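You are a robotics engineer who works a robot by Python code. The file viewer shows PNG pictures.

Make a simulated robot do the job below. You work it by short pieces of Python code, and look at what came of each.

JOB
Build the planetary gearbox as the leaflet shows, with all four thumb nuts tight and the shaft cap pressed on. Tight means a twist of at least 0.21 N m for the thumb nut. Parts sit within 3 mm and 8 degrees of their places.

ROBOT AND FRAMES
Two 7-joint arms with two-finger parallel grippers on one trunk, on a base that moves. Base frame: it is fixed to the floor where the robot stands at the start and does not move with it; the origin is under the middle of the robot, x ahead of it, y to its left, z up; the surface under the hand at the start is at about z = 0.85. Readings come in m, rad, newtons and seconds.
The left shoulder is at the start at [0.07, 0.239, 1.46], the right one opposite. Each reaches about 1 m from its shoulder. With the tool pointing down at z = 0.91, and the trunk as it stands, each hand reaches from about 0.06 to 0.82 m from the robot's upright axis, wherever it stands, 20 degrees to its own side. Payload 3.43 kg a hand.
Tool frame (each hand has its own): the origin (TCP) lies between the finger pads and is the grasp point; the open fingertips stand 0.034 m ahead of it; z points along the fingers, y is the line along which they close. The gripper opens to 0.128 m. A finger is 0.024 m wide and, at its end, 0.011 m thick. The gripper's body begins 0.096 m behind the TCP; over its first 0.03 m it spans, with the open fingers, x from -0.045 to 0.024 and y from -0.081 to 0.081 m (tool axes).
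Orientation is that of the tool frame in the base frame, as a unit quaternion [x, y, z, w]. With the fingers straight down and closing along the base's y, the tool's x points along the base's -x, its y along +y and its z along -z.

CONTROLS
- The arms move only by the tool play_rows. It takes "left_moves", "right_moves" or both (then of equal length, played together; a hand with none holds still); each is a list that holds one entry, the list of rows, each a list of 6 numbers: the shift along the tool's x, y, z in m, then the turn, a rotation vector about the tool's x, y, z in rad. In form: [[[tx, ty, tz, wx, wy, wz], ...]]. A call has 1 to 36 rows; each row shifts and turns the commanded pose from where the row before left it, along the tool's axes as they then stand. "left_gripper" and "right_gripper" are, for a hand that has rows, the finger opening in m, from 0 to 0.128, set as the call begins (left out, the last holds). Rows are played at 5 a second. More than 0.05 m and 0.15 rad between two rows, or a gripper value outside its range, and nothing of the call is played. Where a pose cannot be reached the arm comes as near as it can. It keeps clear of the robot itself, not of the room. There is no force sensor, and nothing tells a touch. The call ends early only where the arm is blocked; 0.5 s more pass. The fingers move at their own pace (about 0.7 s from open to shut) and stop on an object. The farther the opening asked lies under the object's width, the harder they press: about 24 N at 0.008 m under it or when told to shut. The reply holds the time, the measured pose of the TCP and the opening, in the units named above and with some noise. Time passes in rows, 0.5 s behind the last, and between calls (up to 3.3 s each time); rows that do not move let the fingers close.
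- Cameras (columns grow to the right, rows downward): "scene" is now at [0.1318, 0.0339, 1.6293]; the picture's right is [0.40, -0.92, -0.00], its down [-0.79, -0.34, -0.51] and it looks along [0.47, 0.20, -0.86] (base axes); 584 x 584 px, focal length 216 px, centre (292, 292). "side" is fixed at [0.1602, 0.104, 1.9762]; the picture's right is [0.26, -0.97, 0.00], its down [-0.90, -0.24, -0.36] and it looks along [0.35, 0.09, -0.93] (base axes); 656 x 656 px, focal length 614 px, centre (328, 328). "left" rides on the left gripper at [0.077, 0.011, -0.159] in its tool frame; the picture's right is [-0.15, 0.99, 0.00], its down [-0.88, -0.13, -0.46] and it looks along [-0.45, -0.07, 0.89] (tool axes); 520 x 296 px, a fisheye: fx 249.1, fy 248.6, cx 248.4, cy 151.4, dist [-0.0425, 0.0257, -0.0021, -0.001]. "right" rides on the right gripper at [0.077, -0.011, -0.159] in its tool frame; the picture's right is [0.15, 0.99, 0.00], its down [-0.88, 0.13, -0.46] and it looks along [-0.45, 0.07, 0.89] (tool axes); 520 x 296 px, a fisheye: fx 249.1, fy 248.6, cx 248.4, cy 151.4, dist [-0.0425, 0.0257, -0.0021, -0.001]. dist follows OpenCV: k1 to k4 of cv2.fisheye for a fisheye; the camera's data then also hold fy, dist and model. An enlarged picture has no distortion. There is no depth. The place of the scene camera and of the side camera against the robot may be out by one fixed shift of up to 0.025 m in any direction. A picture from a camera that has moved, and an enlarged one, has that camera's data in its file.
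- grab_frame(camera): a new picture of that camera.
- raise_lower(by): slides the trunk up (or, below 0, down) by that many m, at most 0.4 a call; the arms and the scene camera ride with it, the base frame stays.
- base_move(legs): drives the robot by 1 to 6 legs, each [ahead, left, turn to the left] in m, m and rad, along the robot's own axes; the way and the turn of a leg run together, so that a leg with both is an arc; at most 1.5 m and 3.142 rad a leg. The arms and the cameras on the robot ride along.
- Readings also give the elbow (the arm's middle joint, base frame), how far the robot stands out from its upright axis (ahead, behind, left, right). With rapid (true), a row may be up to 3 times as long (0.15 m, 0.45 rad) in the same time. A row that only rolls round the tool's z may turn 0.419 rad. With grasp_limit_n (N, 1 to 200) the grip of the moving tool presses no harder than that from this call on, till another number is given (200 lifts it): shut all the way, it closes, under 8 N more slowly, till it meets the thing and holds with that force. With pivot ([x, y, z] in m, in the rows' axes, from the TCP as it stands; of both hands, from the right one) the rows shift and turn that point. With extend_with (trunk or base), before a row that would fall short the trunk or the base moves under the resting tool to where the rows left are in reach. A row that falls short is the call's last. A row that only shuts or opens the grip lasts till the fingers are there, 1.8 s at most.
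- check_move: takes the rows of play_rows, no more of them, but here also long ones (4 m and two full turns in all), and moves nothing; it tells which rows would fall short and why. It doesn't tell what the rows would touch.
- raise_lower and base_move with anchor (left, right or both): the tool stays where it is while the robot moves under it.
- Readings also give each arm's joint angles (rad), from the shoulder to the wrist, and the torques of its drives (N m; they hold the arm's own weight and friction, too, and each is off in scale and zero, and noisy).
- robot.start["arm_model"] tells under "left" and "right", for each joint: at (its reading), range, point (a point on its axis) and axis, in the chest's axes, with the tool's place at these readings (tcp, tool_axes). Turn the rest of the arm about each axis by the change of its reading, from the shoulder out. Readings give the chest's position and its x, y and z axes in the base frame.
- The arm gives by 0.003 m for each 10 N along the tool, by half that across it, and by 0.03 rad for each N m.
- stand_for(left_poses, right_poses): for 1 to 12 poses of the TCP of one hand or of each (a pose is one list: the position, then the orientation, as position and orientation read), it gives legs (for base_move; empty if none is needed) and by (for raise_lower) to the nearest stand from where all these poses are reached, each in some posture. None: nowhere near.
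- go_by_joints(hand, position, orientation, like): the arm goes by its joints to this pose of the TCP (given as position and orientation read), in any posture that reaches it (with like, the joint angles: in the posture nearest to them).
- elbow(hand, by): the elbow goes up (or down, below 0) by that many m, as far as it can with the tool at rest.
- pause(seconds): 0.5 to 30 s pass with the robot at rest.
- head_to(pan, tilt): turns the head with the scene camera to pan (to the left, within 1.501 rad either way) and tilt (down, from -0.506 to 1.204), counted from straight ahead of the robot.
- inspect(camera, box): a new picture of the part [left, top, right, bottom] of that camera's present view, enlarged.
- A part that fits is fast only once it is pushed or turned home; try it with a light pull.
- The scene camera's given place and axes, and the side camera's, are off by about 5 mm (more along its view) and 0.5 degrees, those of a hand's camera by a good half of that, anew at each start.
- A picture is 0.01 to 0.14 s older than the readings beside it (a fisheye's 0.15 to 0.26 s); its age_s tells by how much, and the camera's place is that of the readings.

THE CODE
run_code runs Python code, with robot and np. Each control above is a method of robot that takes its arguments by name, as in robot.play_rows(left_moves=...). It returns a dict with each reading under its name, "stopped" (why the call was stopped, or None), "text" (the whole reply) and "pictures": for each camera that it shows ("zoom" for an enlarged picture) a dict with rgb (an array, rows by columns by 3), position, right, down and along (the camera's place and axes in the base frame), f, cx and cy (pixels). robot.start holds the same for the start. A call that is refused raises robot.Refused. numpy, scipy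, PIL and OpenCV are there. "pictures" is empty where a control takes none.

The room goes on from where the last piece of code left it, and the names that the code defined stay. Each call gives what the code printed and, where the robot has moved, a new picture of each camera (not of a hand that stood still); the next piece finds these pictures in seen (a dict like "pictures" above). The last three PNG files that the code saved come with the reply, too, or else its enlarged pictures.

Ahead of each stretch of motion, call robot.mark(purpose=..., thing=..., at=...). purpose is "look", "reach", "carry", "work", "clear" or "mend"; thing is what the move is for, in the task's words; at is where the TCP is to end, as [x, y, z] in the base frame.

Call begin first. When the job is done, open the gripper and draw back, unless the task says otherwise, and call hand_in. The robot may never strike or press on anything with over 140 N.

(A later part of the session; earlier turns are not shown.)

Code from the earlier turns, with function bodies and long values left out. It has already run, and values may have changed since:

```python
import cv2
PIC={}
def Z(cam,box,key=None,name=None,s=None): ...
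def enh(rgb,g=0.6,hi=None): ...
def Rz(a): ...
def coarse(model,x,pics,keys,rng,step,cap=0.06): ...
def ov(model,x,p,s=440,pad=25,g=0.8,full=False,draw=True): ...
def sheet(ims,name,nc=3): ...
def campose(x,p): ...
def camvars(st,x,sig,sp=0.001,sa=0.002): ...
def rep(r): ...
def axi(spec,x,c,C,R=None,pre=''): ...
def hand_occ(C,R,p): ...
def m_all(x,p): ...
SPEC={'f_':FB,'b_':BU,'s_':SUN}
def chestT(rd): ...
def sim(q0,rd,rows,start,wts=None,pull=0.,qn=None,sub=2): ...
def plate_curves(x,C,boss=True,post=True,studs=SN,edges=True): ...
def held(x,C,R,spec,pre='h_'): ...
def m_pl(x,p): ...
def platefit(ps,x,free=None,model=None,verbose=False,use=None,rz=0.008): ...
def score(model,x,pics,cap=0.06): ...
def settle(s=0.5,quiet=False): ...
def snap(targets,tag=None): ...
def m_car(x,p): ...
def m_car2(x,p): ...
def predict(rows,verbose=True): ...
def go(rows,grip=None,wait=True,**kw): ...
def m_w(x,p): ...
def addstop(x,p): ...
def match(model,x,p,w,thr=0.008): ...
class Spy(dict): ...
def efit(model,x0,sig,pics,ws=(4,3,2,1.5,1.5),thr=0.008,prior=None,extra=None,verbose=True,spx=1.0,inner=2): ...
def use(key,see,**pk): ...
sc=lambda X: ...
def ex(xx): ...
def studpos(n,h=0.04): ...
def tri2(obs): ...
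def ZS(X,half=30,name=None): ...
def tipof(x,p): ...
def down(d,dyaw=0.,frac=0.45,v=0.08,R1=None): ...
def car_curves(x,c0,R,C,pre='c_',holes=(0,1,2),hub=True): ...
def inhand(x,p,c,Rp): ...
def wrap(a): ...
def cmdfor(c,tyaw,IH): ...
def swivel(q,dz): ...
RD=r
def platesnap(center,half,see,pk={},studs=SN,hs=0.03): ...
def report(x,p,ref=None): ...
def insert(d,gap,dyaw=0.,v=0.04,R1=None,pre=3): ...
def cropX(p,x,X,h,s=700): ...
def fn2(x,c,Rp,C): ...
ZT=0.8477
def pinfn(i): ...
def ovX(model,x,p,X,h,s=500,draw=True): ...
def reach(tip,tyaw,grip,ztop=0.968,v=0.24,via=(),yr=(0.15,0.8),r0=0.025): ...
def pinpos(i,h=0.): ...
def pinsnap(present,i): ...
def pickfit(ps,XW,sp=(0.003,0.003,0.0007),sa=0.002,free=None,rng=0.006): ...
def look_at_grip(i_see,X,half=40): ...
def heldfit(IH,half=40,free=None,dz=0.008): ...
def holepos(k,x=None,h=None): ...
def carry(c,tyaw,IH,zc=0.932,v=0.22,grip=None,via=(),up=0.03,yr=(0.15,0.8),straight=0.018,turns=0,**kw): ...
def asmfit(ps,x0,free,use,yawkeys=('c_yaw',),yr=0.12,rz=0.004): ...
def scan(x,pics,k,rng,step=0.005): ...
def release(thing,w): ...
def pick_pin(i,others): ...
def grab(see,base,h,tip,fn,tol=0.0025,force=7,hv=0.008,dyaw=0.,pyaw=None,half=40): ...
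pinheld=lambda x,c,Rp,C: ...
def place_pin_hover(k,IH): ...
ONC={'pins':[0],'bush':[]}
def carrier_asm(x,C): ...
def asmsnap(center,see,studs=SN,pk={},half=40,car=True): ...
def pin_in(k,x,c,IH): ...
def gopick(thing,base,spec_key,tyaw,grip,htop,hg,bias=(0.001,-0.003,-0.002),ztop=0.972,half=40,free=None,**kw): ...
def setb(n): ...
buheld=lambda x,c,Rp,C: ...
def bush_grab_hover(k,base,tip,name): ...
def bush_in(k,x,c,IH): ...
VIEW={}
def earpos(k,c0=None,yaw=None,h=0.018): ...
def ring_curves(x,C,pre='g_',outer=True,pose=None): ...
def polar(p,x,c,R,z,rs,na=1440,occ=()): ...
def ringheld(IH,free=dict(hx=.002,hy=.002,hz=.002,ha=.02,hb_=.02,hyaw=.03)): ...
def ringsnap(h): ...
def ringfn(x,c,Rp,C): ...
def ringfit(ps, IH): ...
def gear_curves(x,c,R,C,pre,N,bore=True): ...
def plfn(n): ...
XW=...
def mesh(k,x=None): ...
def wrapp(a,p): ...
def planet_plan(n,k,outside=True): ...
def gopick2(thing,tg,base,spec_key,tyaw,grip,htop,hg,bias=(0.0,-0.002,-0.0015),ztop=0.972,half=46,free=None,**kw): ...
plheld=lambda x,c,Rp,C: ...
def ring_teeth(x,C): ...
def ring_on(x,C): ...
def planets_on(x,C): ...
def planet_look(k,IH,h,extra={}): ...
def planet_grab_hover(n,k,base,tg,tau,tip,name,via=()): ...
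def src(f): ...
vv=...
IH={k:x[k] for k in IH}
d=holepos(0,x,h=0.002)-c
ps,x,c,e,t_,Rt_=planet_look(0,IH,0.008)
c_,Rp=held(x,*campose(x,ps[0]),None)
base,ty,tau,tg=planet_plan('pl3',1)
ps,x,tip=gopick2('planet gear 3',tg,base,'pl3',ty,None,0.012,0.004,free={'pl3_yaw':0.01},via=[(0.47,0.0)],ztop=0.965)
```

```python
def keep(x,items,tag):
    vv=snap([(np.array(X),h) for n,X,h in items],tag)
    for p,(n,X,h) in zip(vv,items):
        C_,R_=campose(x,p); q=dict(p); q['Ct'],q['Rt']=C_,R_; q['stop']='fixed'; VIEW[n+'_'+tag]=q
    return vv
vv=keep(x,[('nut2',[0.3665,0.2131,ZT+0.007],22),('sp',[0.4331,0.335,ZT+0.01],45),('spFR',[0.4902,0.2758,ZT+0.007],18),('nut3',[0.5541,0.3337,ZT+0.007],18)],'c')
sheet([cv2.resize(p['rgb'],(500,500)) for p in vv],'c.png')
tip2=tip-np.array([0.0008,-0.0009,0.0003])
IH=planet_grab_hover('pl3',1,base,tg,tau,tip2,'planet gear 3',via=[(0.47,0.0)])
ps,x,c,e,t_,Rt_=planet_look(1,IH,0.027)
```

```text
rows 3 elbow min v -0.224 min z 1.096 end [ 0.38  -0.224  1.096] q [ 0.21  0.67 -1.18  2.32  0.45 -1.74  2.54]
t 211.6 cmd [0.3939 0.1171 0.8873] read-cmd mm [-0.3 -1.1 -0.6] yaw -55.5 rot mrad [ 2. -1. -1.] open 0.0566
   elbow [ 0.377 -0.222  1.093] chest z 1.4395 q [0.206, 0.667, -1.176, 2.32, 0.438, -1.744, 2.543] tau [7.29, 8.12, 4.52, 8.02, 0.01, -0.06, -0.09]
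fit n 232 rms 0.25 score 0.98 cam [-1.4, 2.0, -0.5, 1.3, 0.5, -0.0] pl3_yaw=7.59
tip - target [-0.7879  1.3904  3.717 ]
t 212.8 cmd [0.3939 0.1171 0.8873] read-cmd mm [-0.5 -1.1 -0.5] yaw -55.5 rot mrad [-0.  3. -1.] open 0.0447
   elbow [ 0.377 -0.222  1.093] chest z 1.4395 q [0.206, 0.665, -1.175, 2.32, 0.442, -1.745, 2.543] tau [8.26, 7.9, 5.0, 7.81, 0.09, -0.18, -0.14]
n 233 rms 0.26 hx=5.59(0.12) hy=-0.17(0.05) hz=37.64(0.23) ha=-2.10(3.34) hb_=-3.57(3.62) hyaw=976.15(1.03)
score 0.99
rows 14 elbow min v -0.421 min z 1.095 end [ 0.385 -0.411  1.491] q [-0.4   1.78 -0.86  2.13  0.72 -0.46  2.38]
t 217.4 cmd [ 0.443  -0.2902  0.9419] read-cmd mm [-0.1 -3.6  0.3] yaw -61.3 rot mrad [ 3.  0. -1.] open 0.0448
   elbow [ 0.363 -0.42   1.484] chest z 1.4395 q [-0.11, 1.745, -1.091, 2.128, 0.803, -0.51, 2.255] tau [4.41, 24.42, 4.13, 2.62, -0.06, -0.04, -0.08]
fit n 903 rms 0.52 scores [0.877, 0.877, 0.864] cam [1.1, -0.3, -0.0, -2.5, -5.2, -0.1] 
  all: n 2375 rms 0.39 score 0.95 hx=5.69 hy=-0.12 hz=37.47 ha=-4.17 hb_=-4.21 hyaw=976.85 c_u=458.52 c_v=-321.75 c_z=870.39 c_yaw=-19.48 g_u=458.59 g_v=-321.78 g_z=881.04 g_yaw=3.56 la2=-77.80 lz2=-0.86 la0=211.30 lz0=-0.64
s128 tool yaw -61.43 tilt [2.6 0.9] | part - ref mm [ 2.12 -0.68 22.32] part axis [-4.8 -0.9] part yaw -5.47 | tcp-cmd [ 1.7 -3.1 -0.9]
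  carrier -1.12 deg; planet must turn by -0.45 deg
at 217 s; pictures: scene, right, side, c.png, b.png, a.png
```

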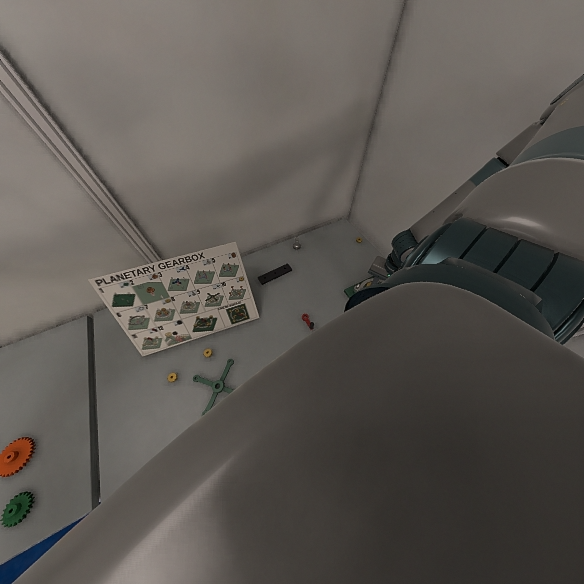

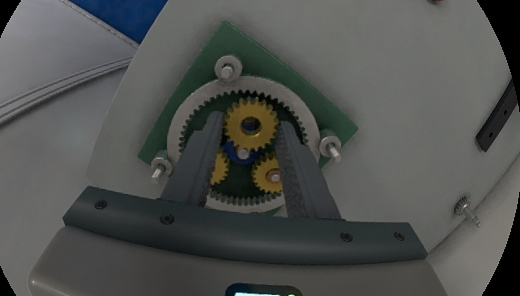

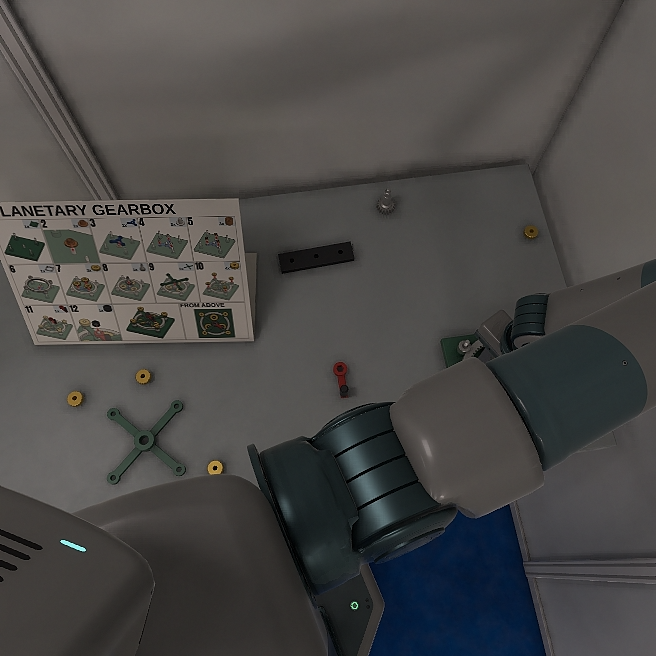

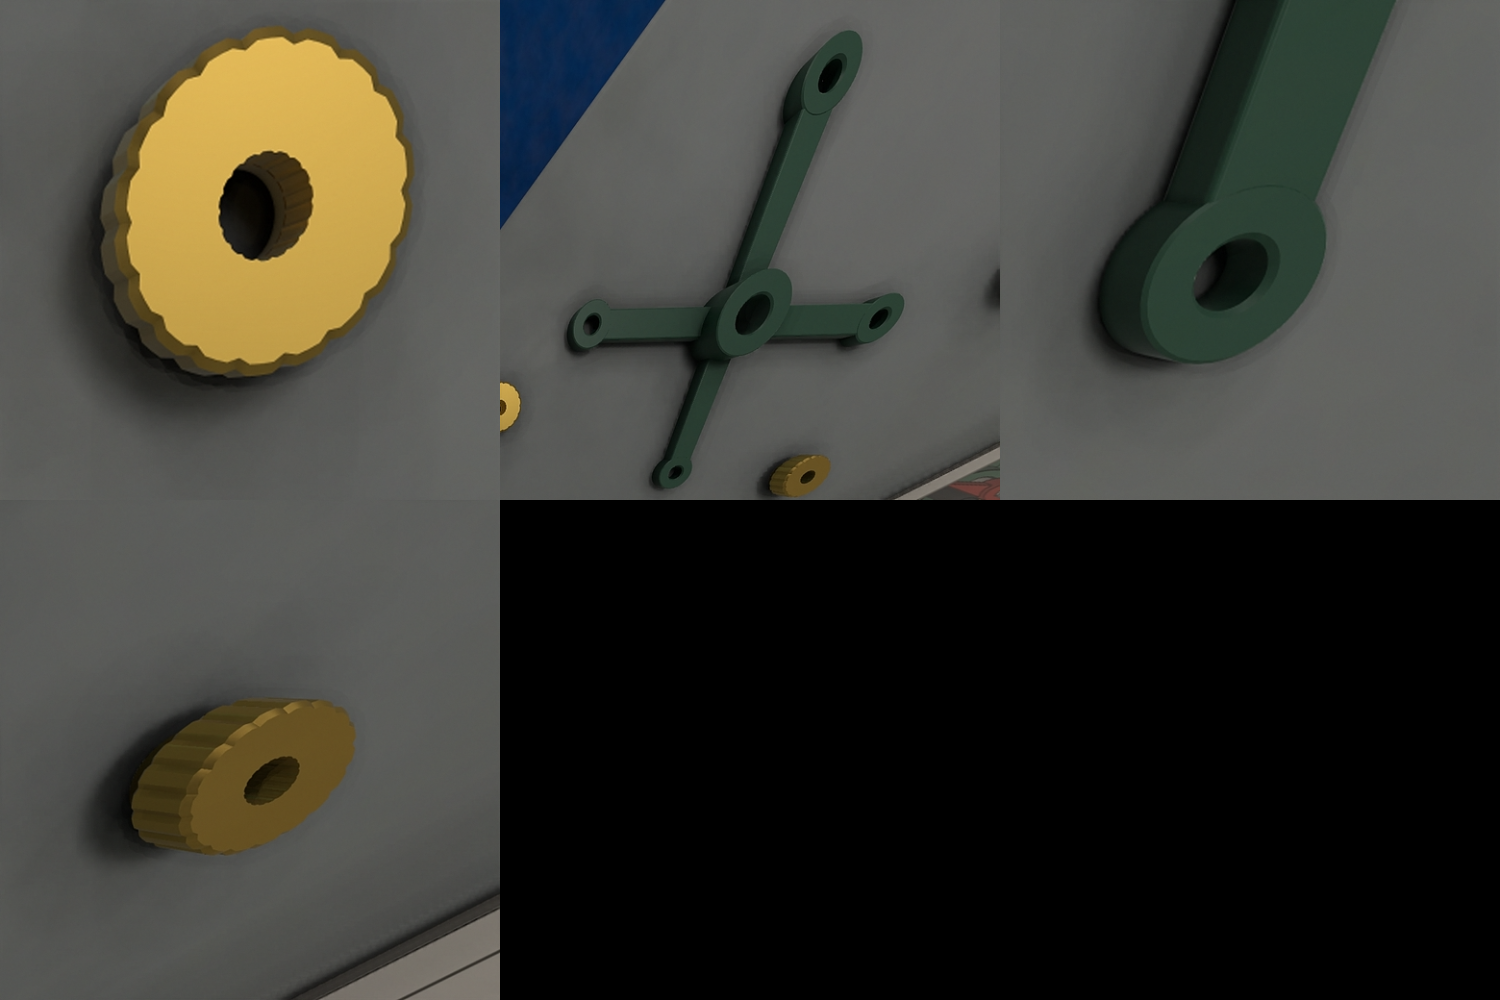

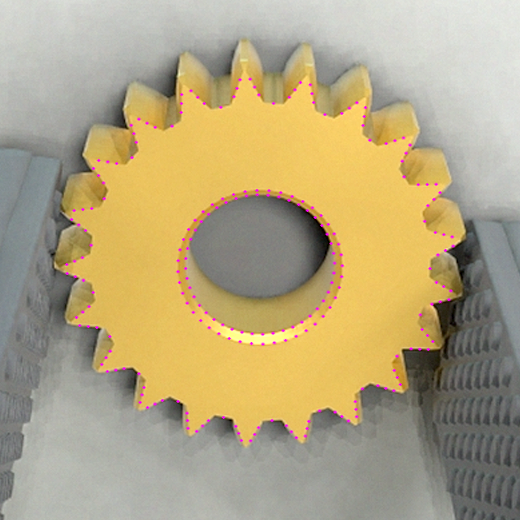

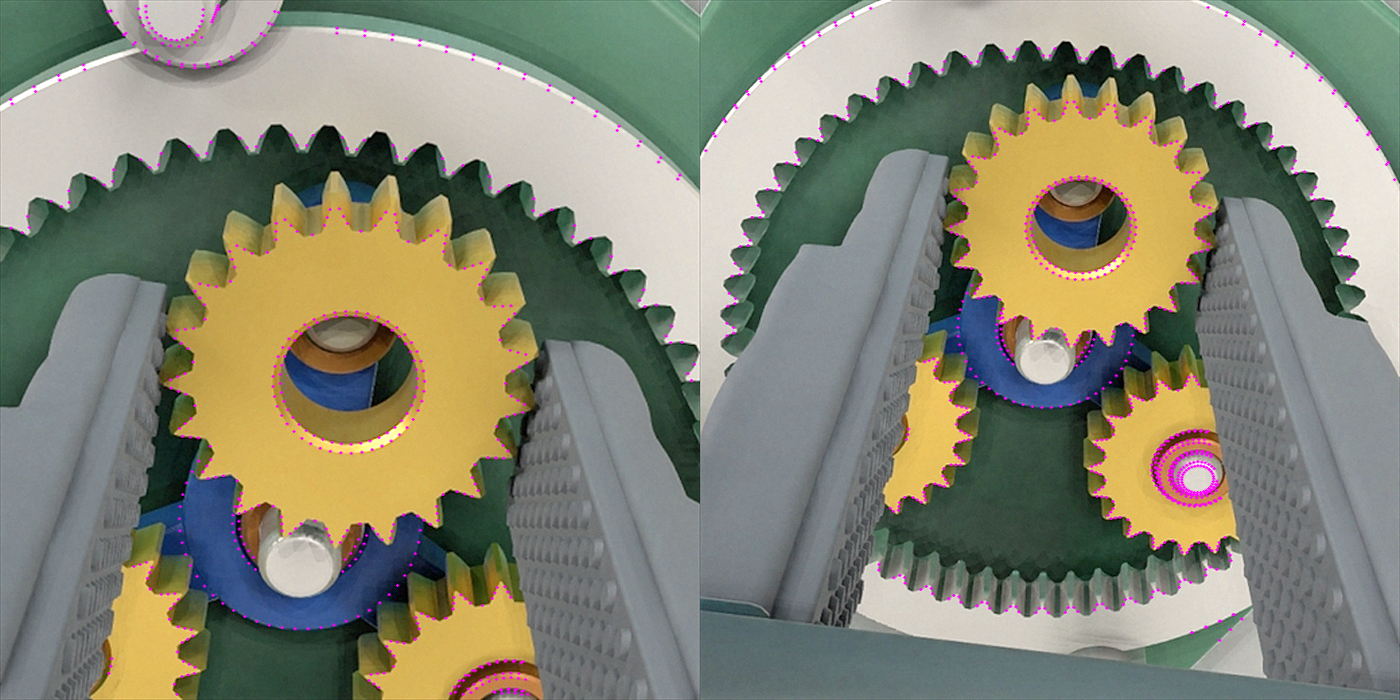

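```python
for k in ('c_yaw','la2','la0'): XW[k]=x[k]
IH={k:x[k] for k in IH}
d=np.array([-0.0015,0.0004,-0.0212])
r=go(insert(d,0.005,dyaw=e,v=0.02))
ps,x,c,e,t_,Rt_=planet_look(1,IH,0.008)
```

```text
rows 8 elbow min v -0.424 min z 1.460 end [ 0.361 -0.424  1.46 ] q [-0.11  1.69 -1.1   2.09  0.78 -0.52  2.26]
t 219.9 cmd [ 0.4415 -0.2898  0.9207] read-cmd mm [ 0.2 -1.9 -0.1] yaw -61.8 rot mrad [ 4.  2. -4.] open 0.0448
   elbow [ 0.361 -0.422  1.461] chest z 1.4395 q [-0.112, 1.689, -1.093, 2.089, 0.78, -0.524, 2.262] tau [4.37, 24.56, 4.96, 2.92, -0.06, 0.04, -0.07]
fit n 793 rms 0.45 scores [0.872, 0.872, 0.872] cam [1.2, -0.3, -0.5, 0.9, -1.7, -0.4] 
  all: n 2579 rms 0.41 score 0.94 hx=5.76 hy=-0.13 hz=37.29 ha=-1.61 hb_=-2.48 hyaw=976.02 c_u=458.59 c_v=-321.48 c_z=870.54 c_yaw=-24.09 g_u=458.65 g_v=-321.80 g_z=880.90 g_yaw=3.98 la2=-76.41 lz2=-0.30 la0=210.96 lz0=-0.56
s130 tool yaw -61.87 tilt [1.6 0.7] | part - ref mm [-0.15  0.1   0.11] part axis [-1.9 -0.2] part yaw -5.95 | tcp-cmd [ 1.1 -2.4 -1.9]
  carrier -1.38 deg; planet must turn by 0.60 deg
at 220 s; pictures: scene, right, side, a.png
```

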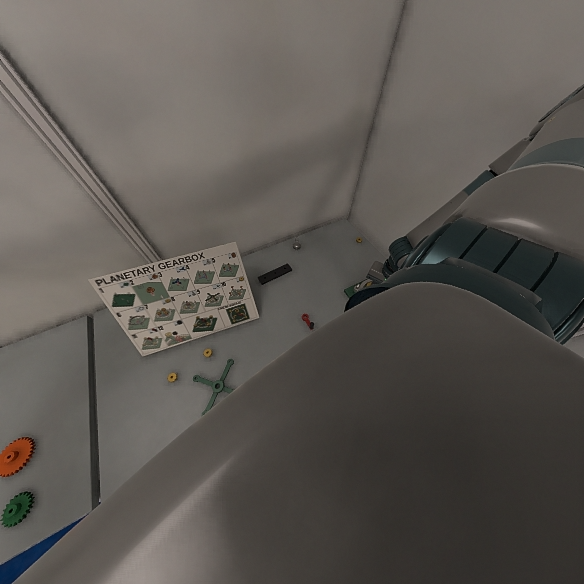

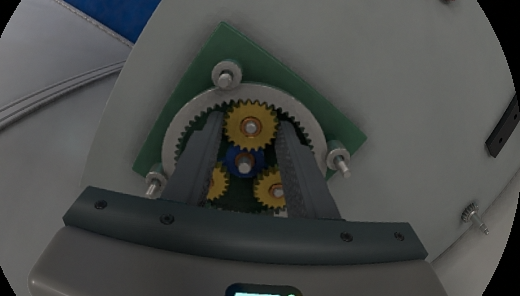

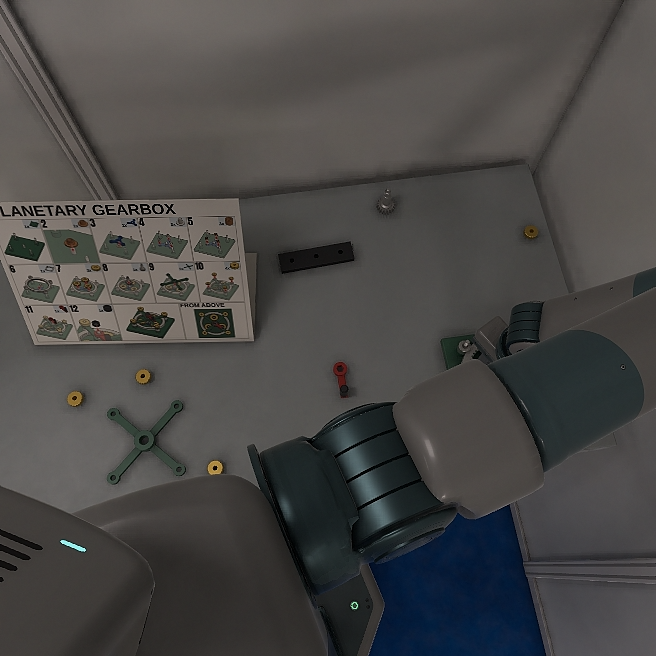

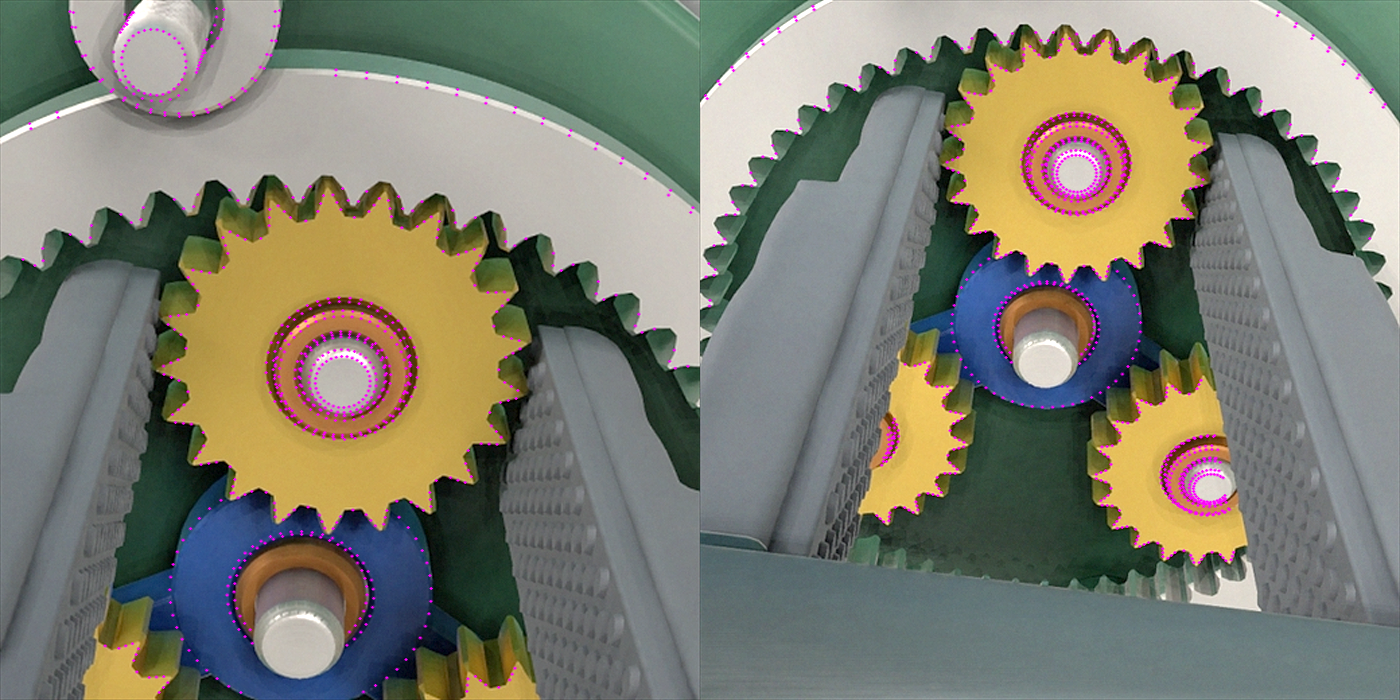

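```python
c_,Rp=held(x,*campose(x,ps[0]),None)
XW['la1']=np.arctan2(Rp[1,0],Rp[0,0]); XW['lz1']=0.; 
for k in ('c_yaw','la2','la0'): XW[k]=x[k]
SUN=np.array([0.8599,-0.181,ZT])
vv=keep(x,[('sun',SUN+[0,0,0.032],22)],'d')
pz=ZS(SUN+[0,0,0.03],22); PIC['side_sun']=pz
ims=[cv2.resize(enh(p['rgb'],0.8),(600,600),interpolation=cv2.INTER_CUBIC) for p in (vv[0],pz,PIC['s6_4'],VIEW['sun'])]
sheet(ims,'a.png',2)
print([ (k,np.degrees(XW[k])) for k in ('la0','la1','la2','c_yaw')])
```

```text
[('la0', np.float64(12.086981323075678)), ('la1', np.float64(-5.952144278799377)), ('la2', np.float64(-4.378124729321549)), ('c_yaw', np.float64(-1.3802301522878022))]
at 220 s; pictures: a.png
```

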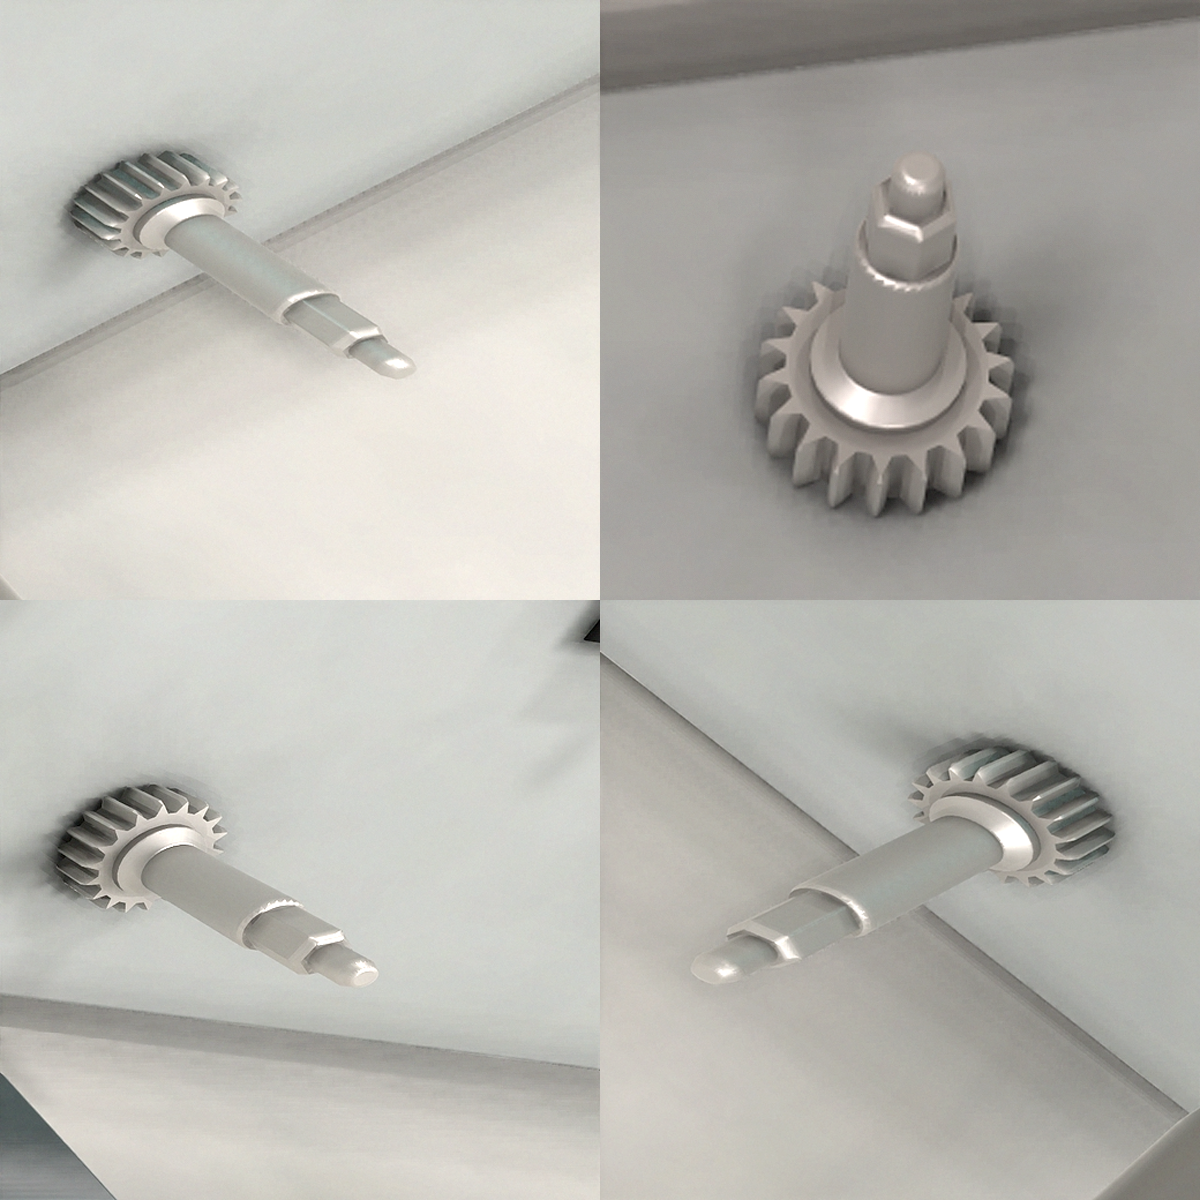

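```python
def hex_curves(c,R,C,r,h0,h1,ang,top=True,vert=True,n=5):
    cs=[]; a=ang+np.arange(6)*np.pi/3; V=np.stack([r*np.cos(a),r*np.sin(a),0*a],1); t=np.linspace(0.2,0.8,n)[:,None]
    for i in range(6):
        A,B=V[i],V[(i+1)%6]
        if top: cs.append((c+(A+t*(B-A)+[0,0,h1])@R.T,np.tile((B-A)/np.linalg.norm(B-A),(n,1))@R.T))
        if vert: cs.append((c+(A+[0,0,h0]+t*[0,0,h1-h0])@R.T,np.tile([0,0,1.],(n,1))@R.T))
    return cs
SUNSPEC=[('s','r1',('h',-0.009),('h',-0.003)),('s','r2',0.02,('h2',-0.002)),('c','r3','h3'),('n','r2','h4'),('n','r2',('h2',-0.001)),('o',('r2',-0.0004),0,('h2',-0.0015)),('o',('r1',-0.0003),0,('h',-0.001)),('o',0.0058,0,('h5',-0.0015)),('o',('r3',-0.0004),0,('h3',-0.0005))]
def sun_curves(x,c,R,C):
    c=np.asarray(c,float); cs,occ=gear_curves(x,c,R,C,'s_g',18,bore=False)
    a,b=axi(SUNSPEC,x,c,C,R,'s_'); cs+=a; occ+=b
    cs+=hex_curves(c,R,C,x['s_rx'],x['s_h2'],x['s_h5']-0.001,x['s_ax'],top=False)
    cs+=hex_curves(c,R,C,x['s_rx'],x['s_h2'],x['s_h5']-0.001,x['s_ax'],vert=False,n=3)
    return cs,occ
SPEC['S']=lambda x,C: sun_curves(x,[x['s_u'],x['s_v'],x.get('s_z',x['zt'])],Rz(x['s_yaw']),C)
XW.update(s_gh=0.012,s_gr0=0.0155,s_gw0=0.0015,s_gr1=0.019,s_gw1=0.0001,s_yaw=0.,s_h5=0.055,s_rx=0.0069,s_ax=0.,s_h=0.066)
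pp=[]
for i,p in enumerate((VIEW['sun_d'],pz,PIC['s6_4'],VIEW['sun'])):
    q=dict(p); q['see']=['S']; q['stop']='w%d'%i; q.pop('open',None) ; pp.append(q); print(q.keys())
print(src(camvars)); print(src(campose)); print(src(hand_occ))
```

```text
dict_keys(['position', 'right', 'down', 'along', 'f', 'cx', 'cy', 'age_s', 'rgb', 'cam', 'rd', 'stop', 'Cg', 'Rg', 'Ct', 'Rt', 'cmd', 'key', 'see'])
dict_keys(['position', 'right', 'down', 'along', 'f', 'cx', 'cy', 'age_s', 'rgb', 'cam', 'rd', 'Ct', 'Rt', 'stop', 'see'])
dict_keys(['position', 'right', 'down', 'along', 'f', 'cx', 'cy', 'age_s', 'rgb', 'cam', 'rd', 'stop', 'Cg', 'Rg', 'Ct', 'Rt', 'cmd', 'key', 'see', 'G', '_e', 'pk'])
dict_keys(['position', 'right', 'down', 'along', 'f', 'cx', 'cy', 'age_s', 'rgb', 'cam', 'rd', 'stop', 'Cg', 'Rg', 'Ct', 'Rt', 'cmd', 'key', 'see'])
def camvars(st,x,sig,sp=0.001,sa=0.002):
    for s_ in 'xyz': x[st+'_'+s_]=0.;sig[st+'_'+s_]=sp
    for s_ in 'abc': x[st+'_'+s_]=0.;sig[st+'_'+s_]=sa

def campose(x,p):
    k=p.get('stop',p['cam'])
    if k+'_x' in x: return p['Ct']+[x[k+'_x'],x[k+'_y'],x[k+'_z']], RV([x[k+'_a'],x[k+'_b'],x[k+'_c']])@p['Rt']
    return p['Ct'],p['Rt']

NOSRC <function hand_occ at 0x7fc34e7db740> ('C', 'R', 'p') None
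at 220 s; pictures: none, as the robot has not moved
```

```python
for q in pp: q['open']=0.045
y=dict(XW); sig={}
for i,q in enumerate(pp):
    camvars('w%d'%i,y,sig,0.002,0.002)
y0=dict(y)
for i,q in enumerate(pp):
    y=coarse(m_w,y,[q],['w%d_y'%i,'w%d_z'%i if i!=1 else 'w1_x'],[.005,.005],[.0003,.0003]); print(i,[round(y['w%d_%s'%(i,a)]*1e3,1) for a in 'xyz'])
y=scan(y,pp,'s_yaw',0.175,0.005); y=scan(y,pp,'s_ax',0.52,0.02); print(y['s_yaw'],y['s_ax'])
sig.update(s_u=.002,s_v=.002,s_yaw=.03,s_ax=.08,s_gh=.0005,s_gr0=.0005,s_gw0=.0003,s_gr1=.0005,s_gw1=.0003,s_h5=.002,s_rx=.0005,s_r2=.0003,s_h2=.002,s_r3=.0005,s_h3=.001,s_h4=.001,s_r1=.0003)
y0.update(s_yaw=y['s_yaw'],s_ax=y['s_ax'])
y=efit(m_w,y,sig,pp,ws=(6,4,3,2),prior=y0)
sheet([ov(m_w,y,q,700,pad=20) for q in pp],'a.png',2)
```

```text
0 [0.0, np.float64(0.1), np.float64(-0.8)]
1 [np.float64(-0.2), np.float64(0.1), 0.0]
2 [0.0, np.float64(1.0), np.float64(-0.2)]
3 [0.0, np.float64(-0.5), np.float64(1.9)]
0.12000000000000027 -0.19999999999999973
n 819 rms 0.36 w0_x=-0.52(1.43) w0_y=0.01(1.16) w0_z=-0.05(1.06) w0_a=0.95(1.33) w0_b=1.18(1.62) w0_c=-0.34(1.71) w1_x=0.49(1.57) w1_y=0.58(1.40) w1_z=-0.41(1.80) w1_a=-0.64(0.83) w1_b=0.54(1.15) w1_c=0.44(1.42) w2_x=0.13(1.14) w2_y=-0.33(1.16) w2_z=-0.34(0.81) w2_a=-0.56(1.72) w2_b=-0.04(1.33) w2_c=0.36(1.71) w3_x=-0.26(1.21) w3_y=-0.38(1.08) w3_z=1.29(0.92) w3_a=-1.41(1.24) w3_b=-0.35(1.65) w3_c=-0.12(1.68) s_u=860.06(1.14) s_v=-180.88(0.98) s_yaw=122.14(1.56) s_ax=-114.25(10.18) s_gh=12.17(0.38) s_gr0=15.50(0.04) s_gw0=1.65(0.04) s_gr1=19.07(0.41) s_gw1=0.16(0.17) s_h5=57.02(0.40) s_rx=6.83(0.04) s_r2=7.96(0.04) s_h2=40.47(0.42) s_r3=11.94(0.03) s_h3=14.14(0.38) s_h4=17.12(0.38) s_r1=3.93(0.04)
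at 220 s; pictures: a.png
```

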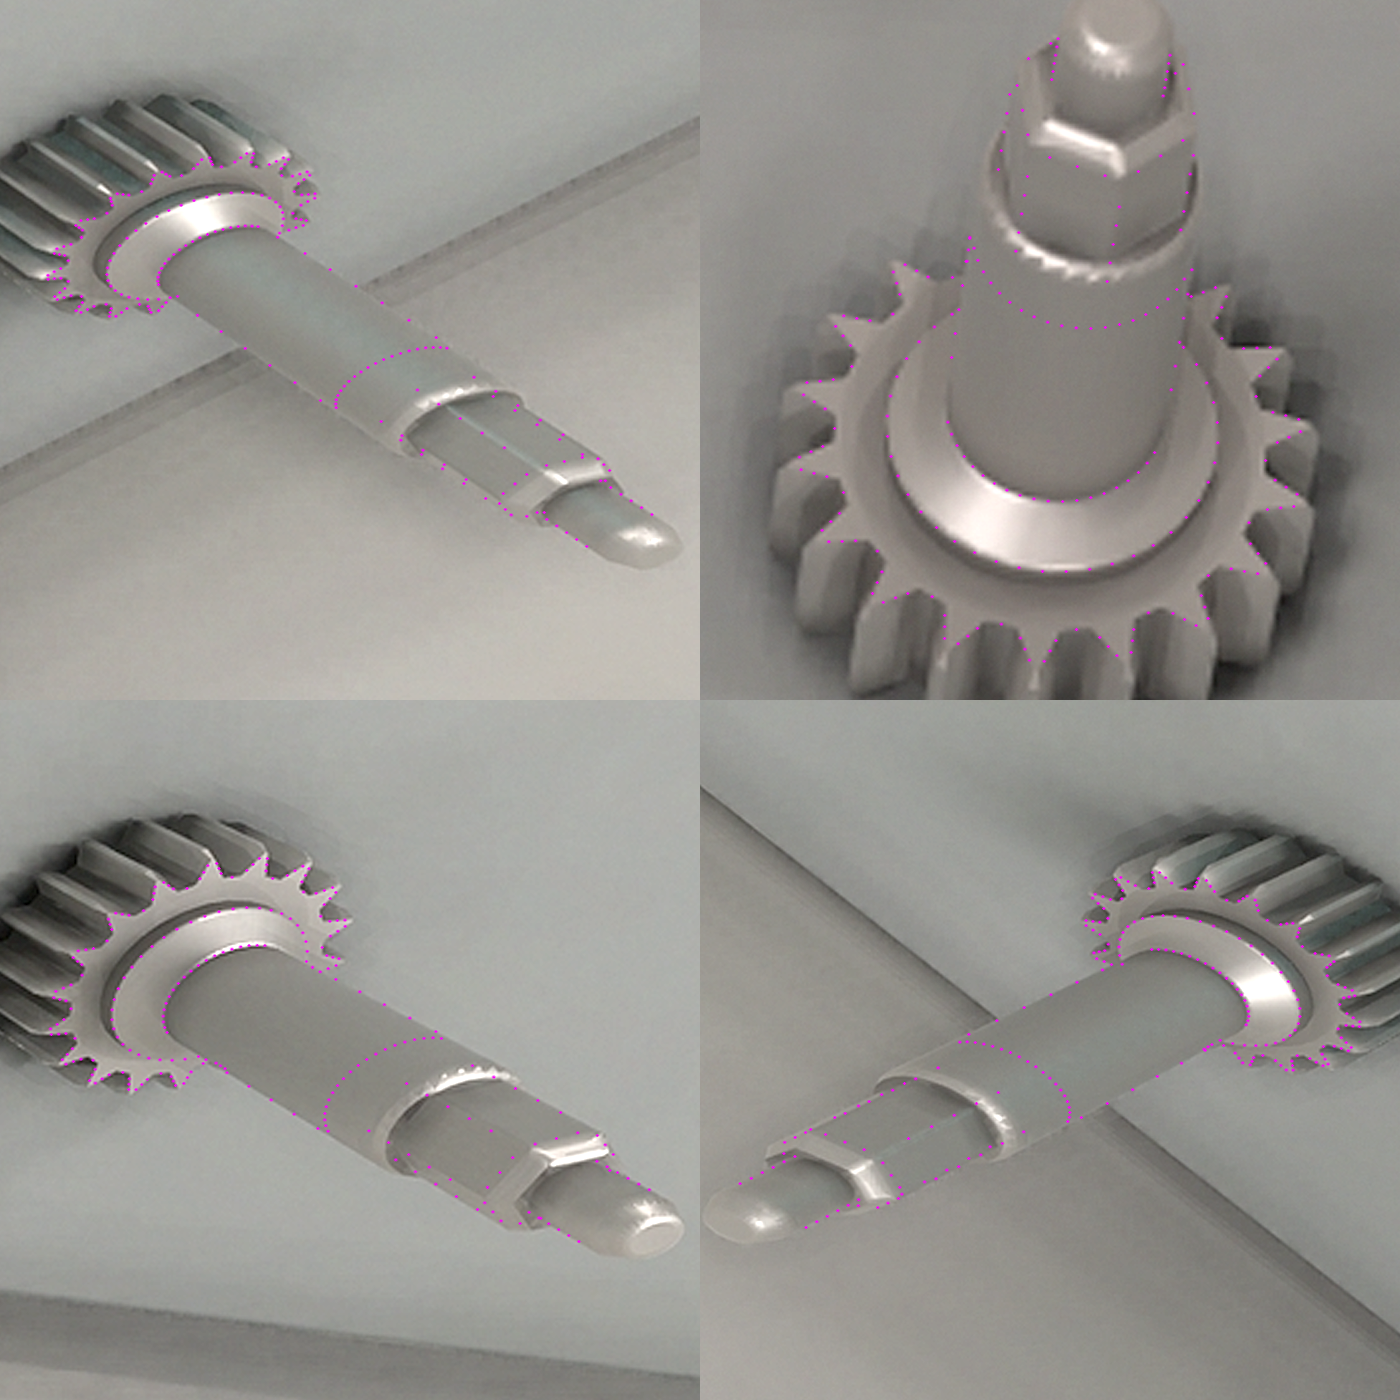

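```python
SUNSPEC[:]=[('c','rt','h',16),('s','r1',('h',-0.008),('h',-0.0035)),('s','r2',0.02,('h2',-0.002)),('c','r3','h3'),('n','r2','h4'),('n','r2',('h2',-0.001)),('o',('r2',-0.0004),0,('h2',-0.0015)),('o',('r1',-0.0003),0,('h',-0.002)),('o',0.0058,0,('h5',-0.0015)),('o',('r3',-0.0004),0,('h3',-0.0005))]
y.update(s_h2=0.0465,s_h=0.068,s_rt=0.0022,s_h5=0.0578); y0.update(s_h2=0.0465,s_h=0.068,s_rt=0.0022,s_h5=0.0578)
y=scan(y,pp,'s_h',0.003,0.0002); y0['s_h']=y['s_h']
sig.update(s_h=.001,s_rt=.0004)
y=efit(m_w,y,sig,pp,ws=(4,3,2),prior=y0)
sheet([ov(m_w,y,q,700,pad=40) for q in pp],'a.png',2)
```

```text
n 968 rms 0.38 w0_x=-0.77(1.20) w0_y=-0.10(1.15) w0_z=0.03(0.85) w0_a=0.52(1.24) w0_b=1.19(1.58) w0_c=-0.31(1.71) w1_x=0.75(1.53) w1_y=0.82(1.36) w1_z=-0.26(1.73) w1_a=-1.06(0.76) w1_b=0.90(0.98) w1_c=0.51(1.41) w2_x=0.04(1.09) w2_y=-0.26(1.10) w2_z=-0.50(0.57) w2_a=-0.77(1.62) w2_b=-0.33(1.22) w2_c=0.45(1.70) w3_x=-0.05(1.08) w3_y=-0.39(1.07) w3_z=1.00(0.68) w3_a=-2.17(1.12) w3_b=-0.55(1.56) w3_c=-0.11(1.67) s_u=859.94(1.08) s_v=-181.06(0.98) s_yaw=122.38(1.56) s_ax=-131.05(10.53) s_gh=12.16(0.36) s_gr0=15.50(0.04) s_gw0=1.65(0.04) s_gr1=19.07(0.41) s_gw1=0.16(0.17) s_h5=57.70(0.35) s_rx=6.84(0.04) s_r2=7.93(0.04) s_h2=46.30(0.35) s_r3=11.94(0.03) s_h3=14.14(0.36) s_h4=17.09(0.36) s_r1=3.94(0.04) s_h=66.37(0.35) s_rt=2.45(0.05)
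at 220 s; pictures: a.png
```

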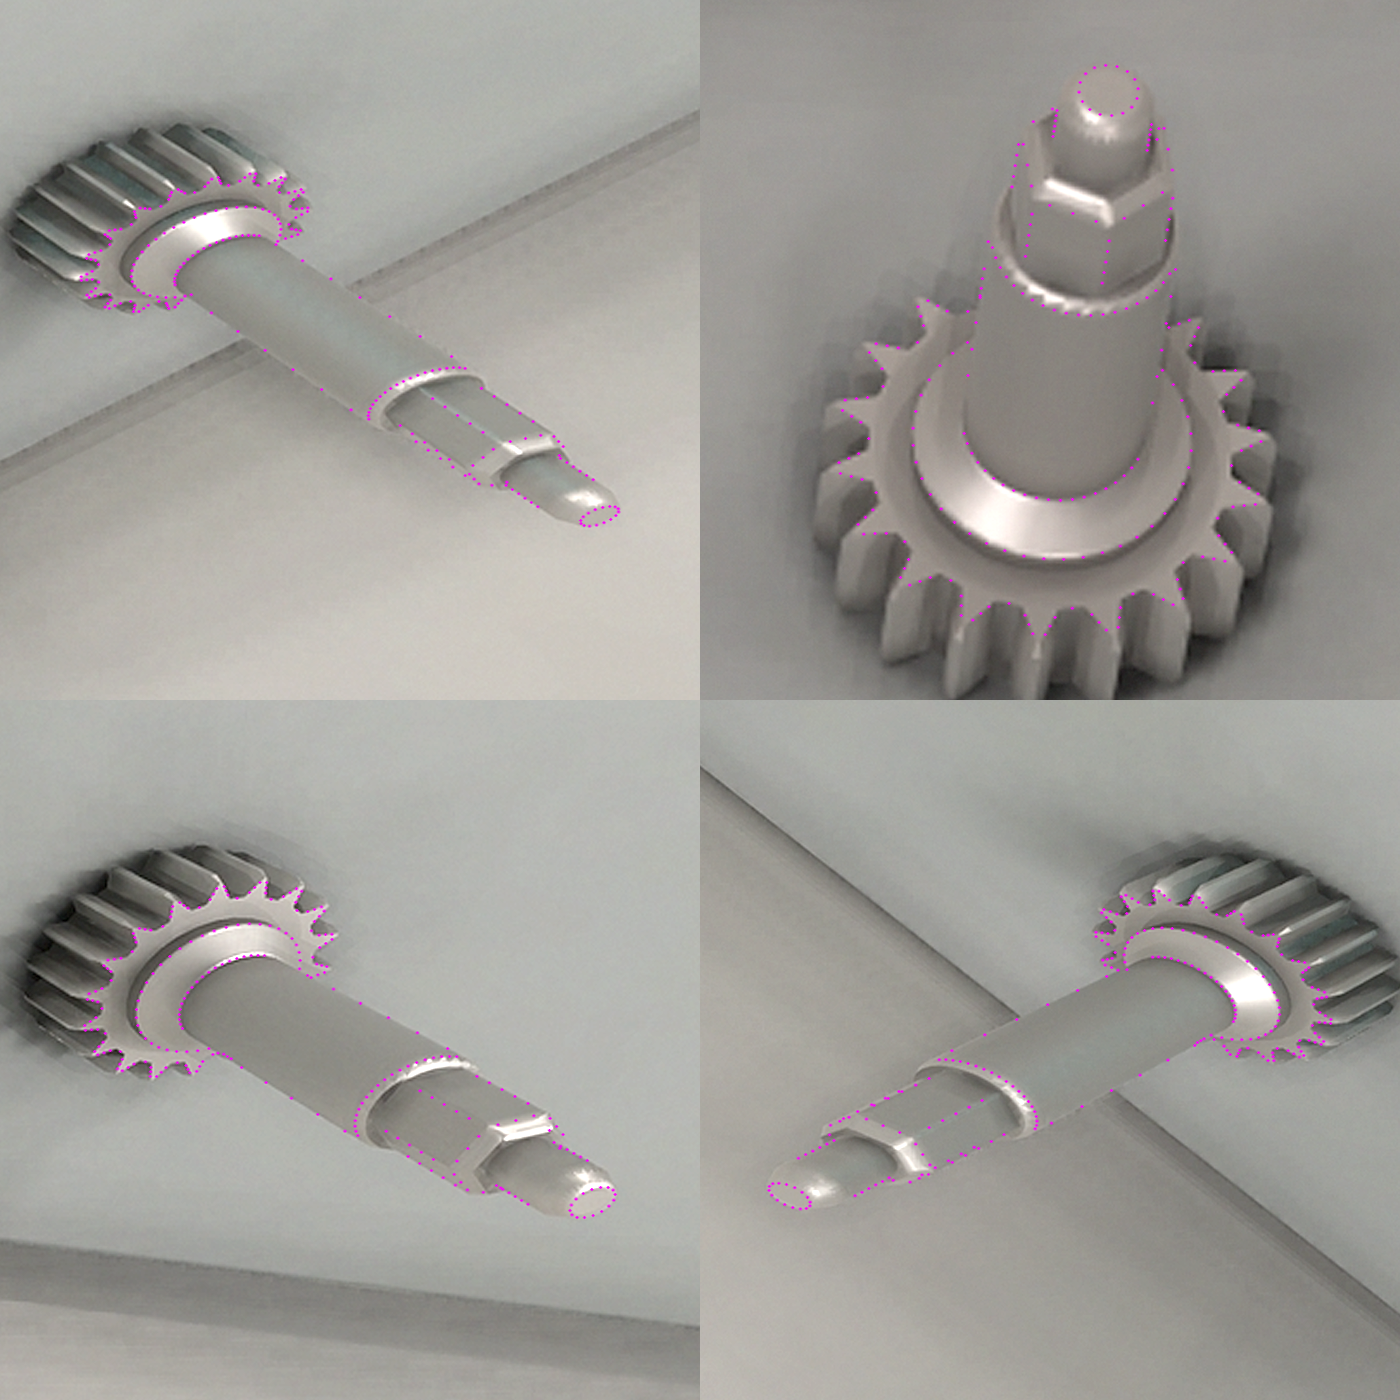

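```python
for k in y:
    if k.startswith('s_'): XW[k]=y[k]
a=Z('side',[188,296,244,346]); b=Z('side',[120,298,182,346]); c1=Z('side',[28,298,84,346]); d1=Z('side',[74,298,130,346]); e1=Z('side',[106,258,162,308]); f1=Z('side',[150,258,206,308]); g1=Z('side',[194,258,250,308])
sheet([cv2.resize(enh(p['rgb'],0.8),(750,650),interpolation=cv2.INTER_CUBIC) for p in (a,b,c1,d1)],'a.png',2)
sheet([cv2.resize(enh(p['rgb'],0.8),(750,650),interpolation=cv2.INTER_CUBIC) for p in (e1,f1,g1)],'b.png',2)
LEAF=a
```

```text
at 220 s; pictures: a.png, b.png
```

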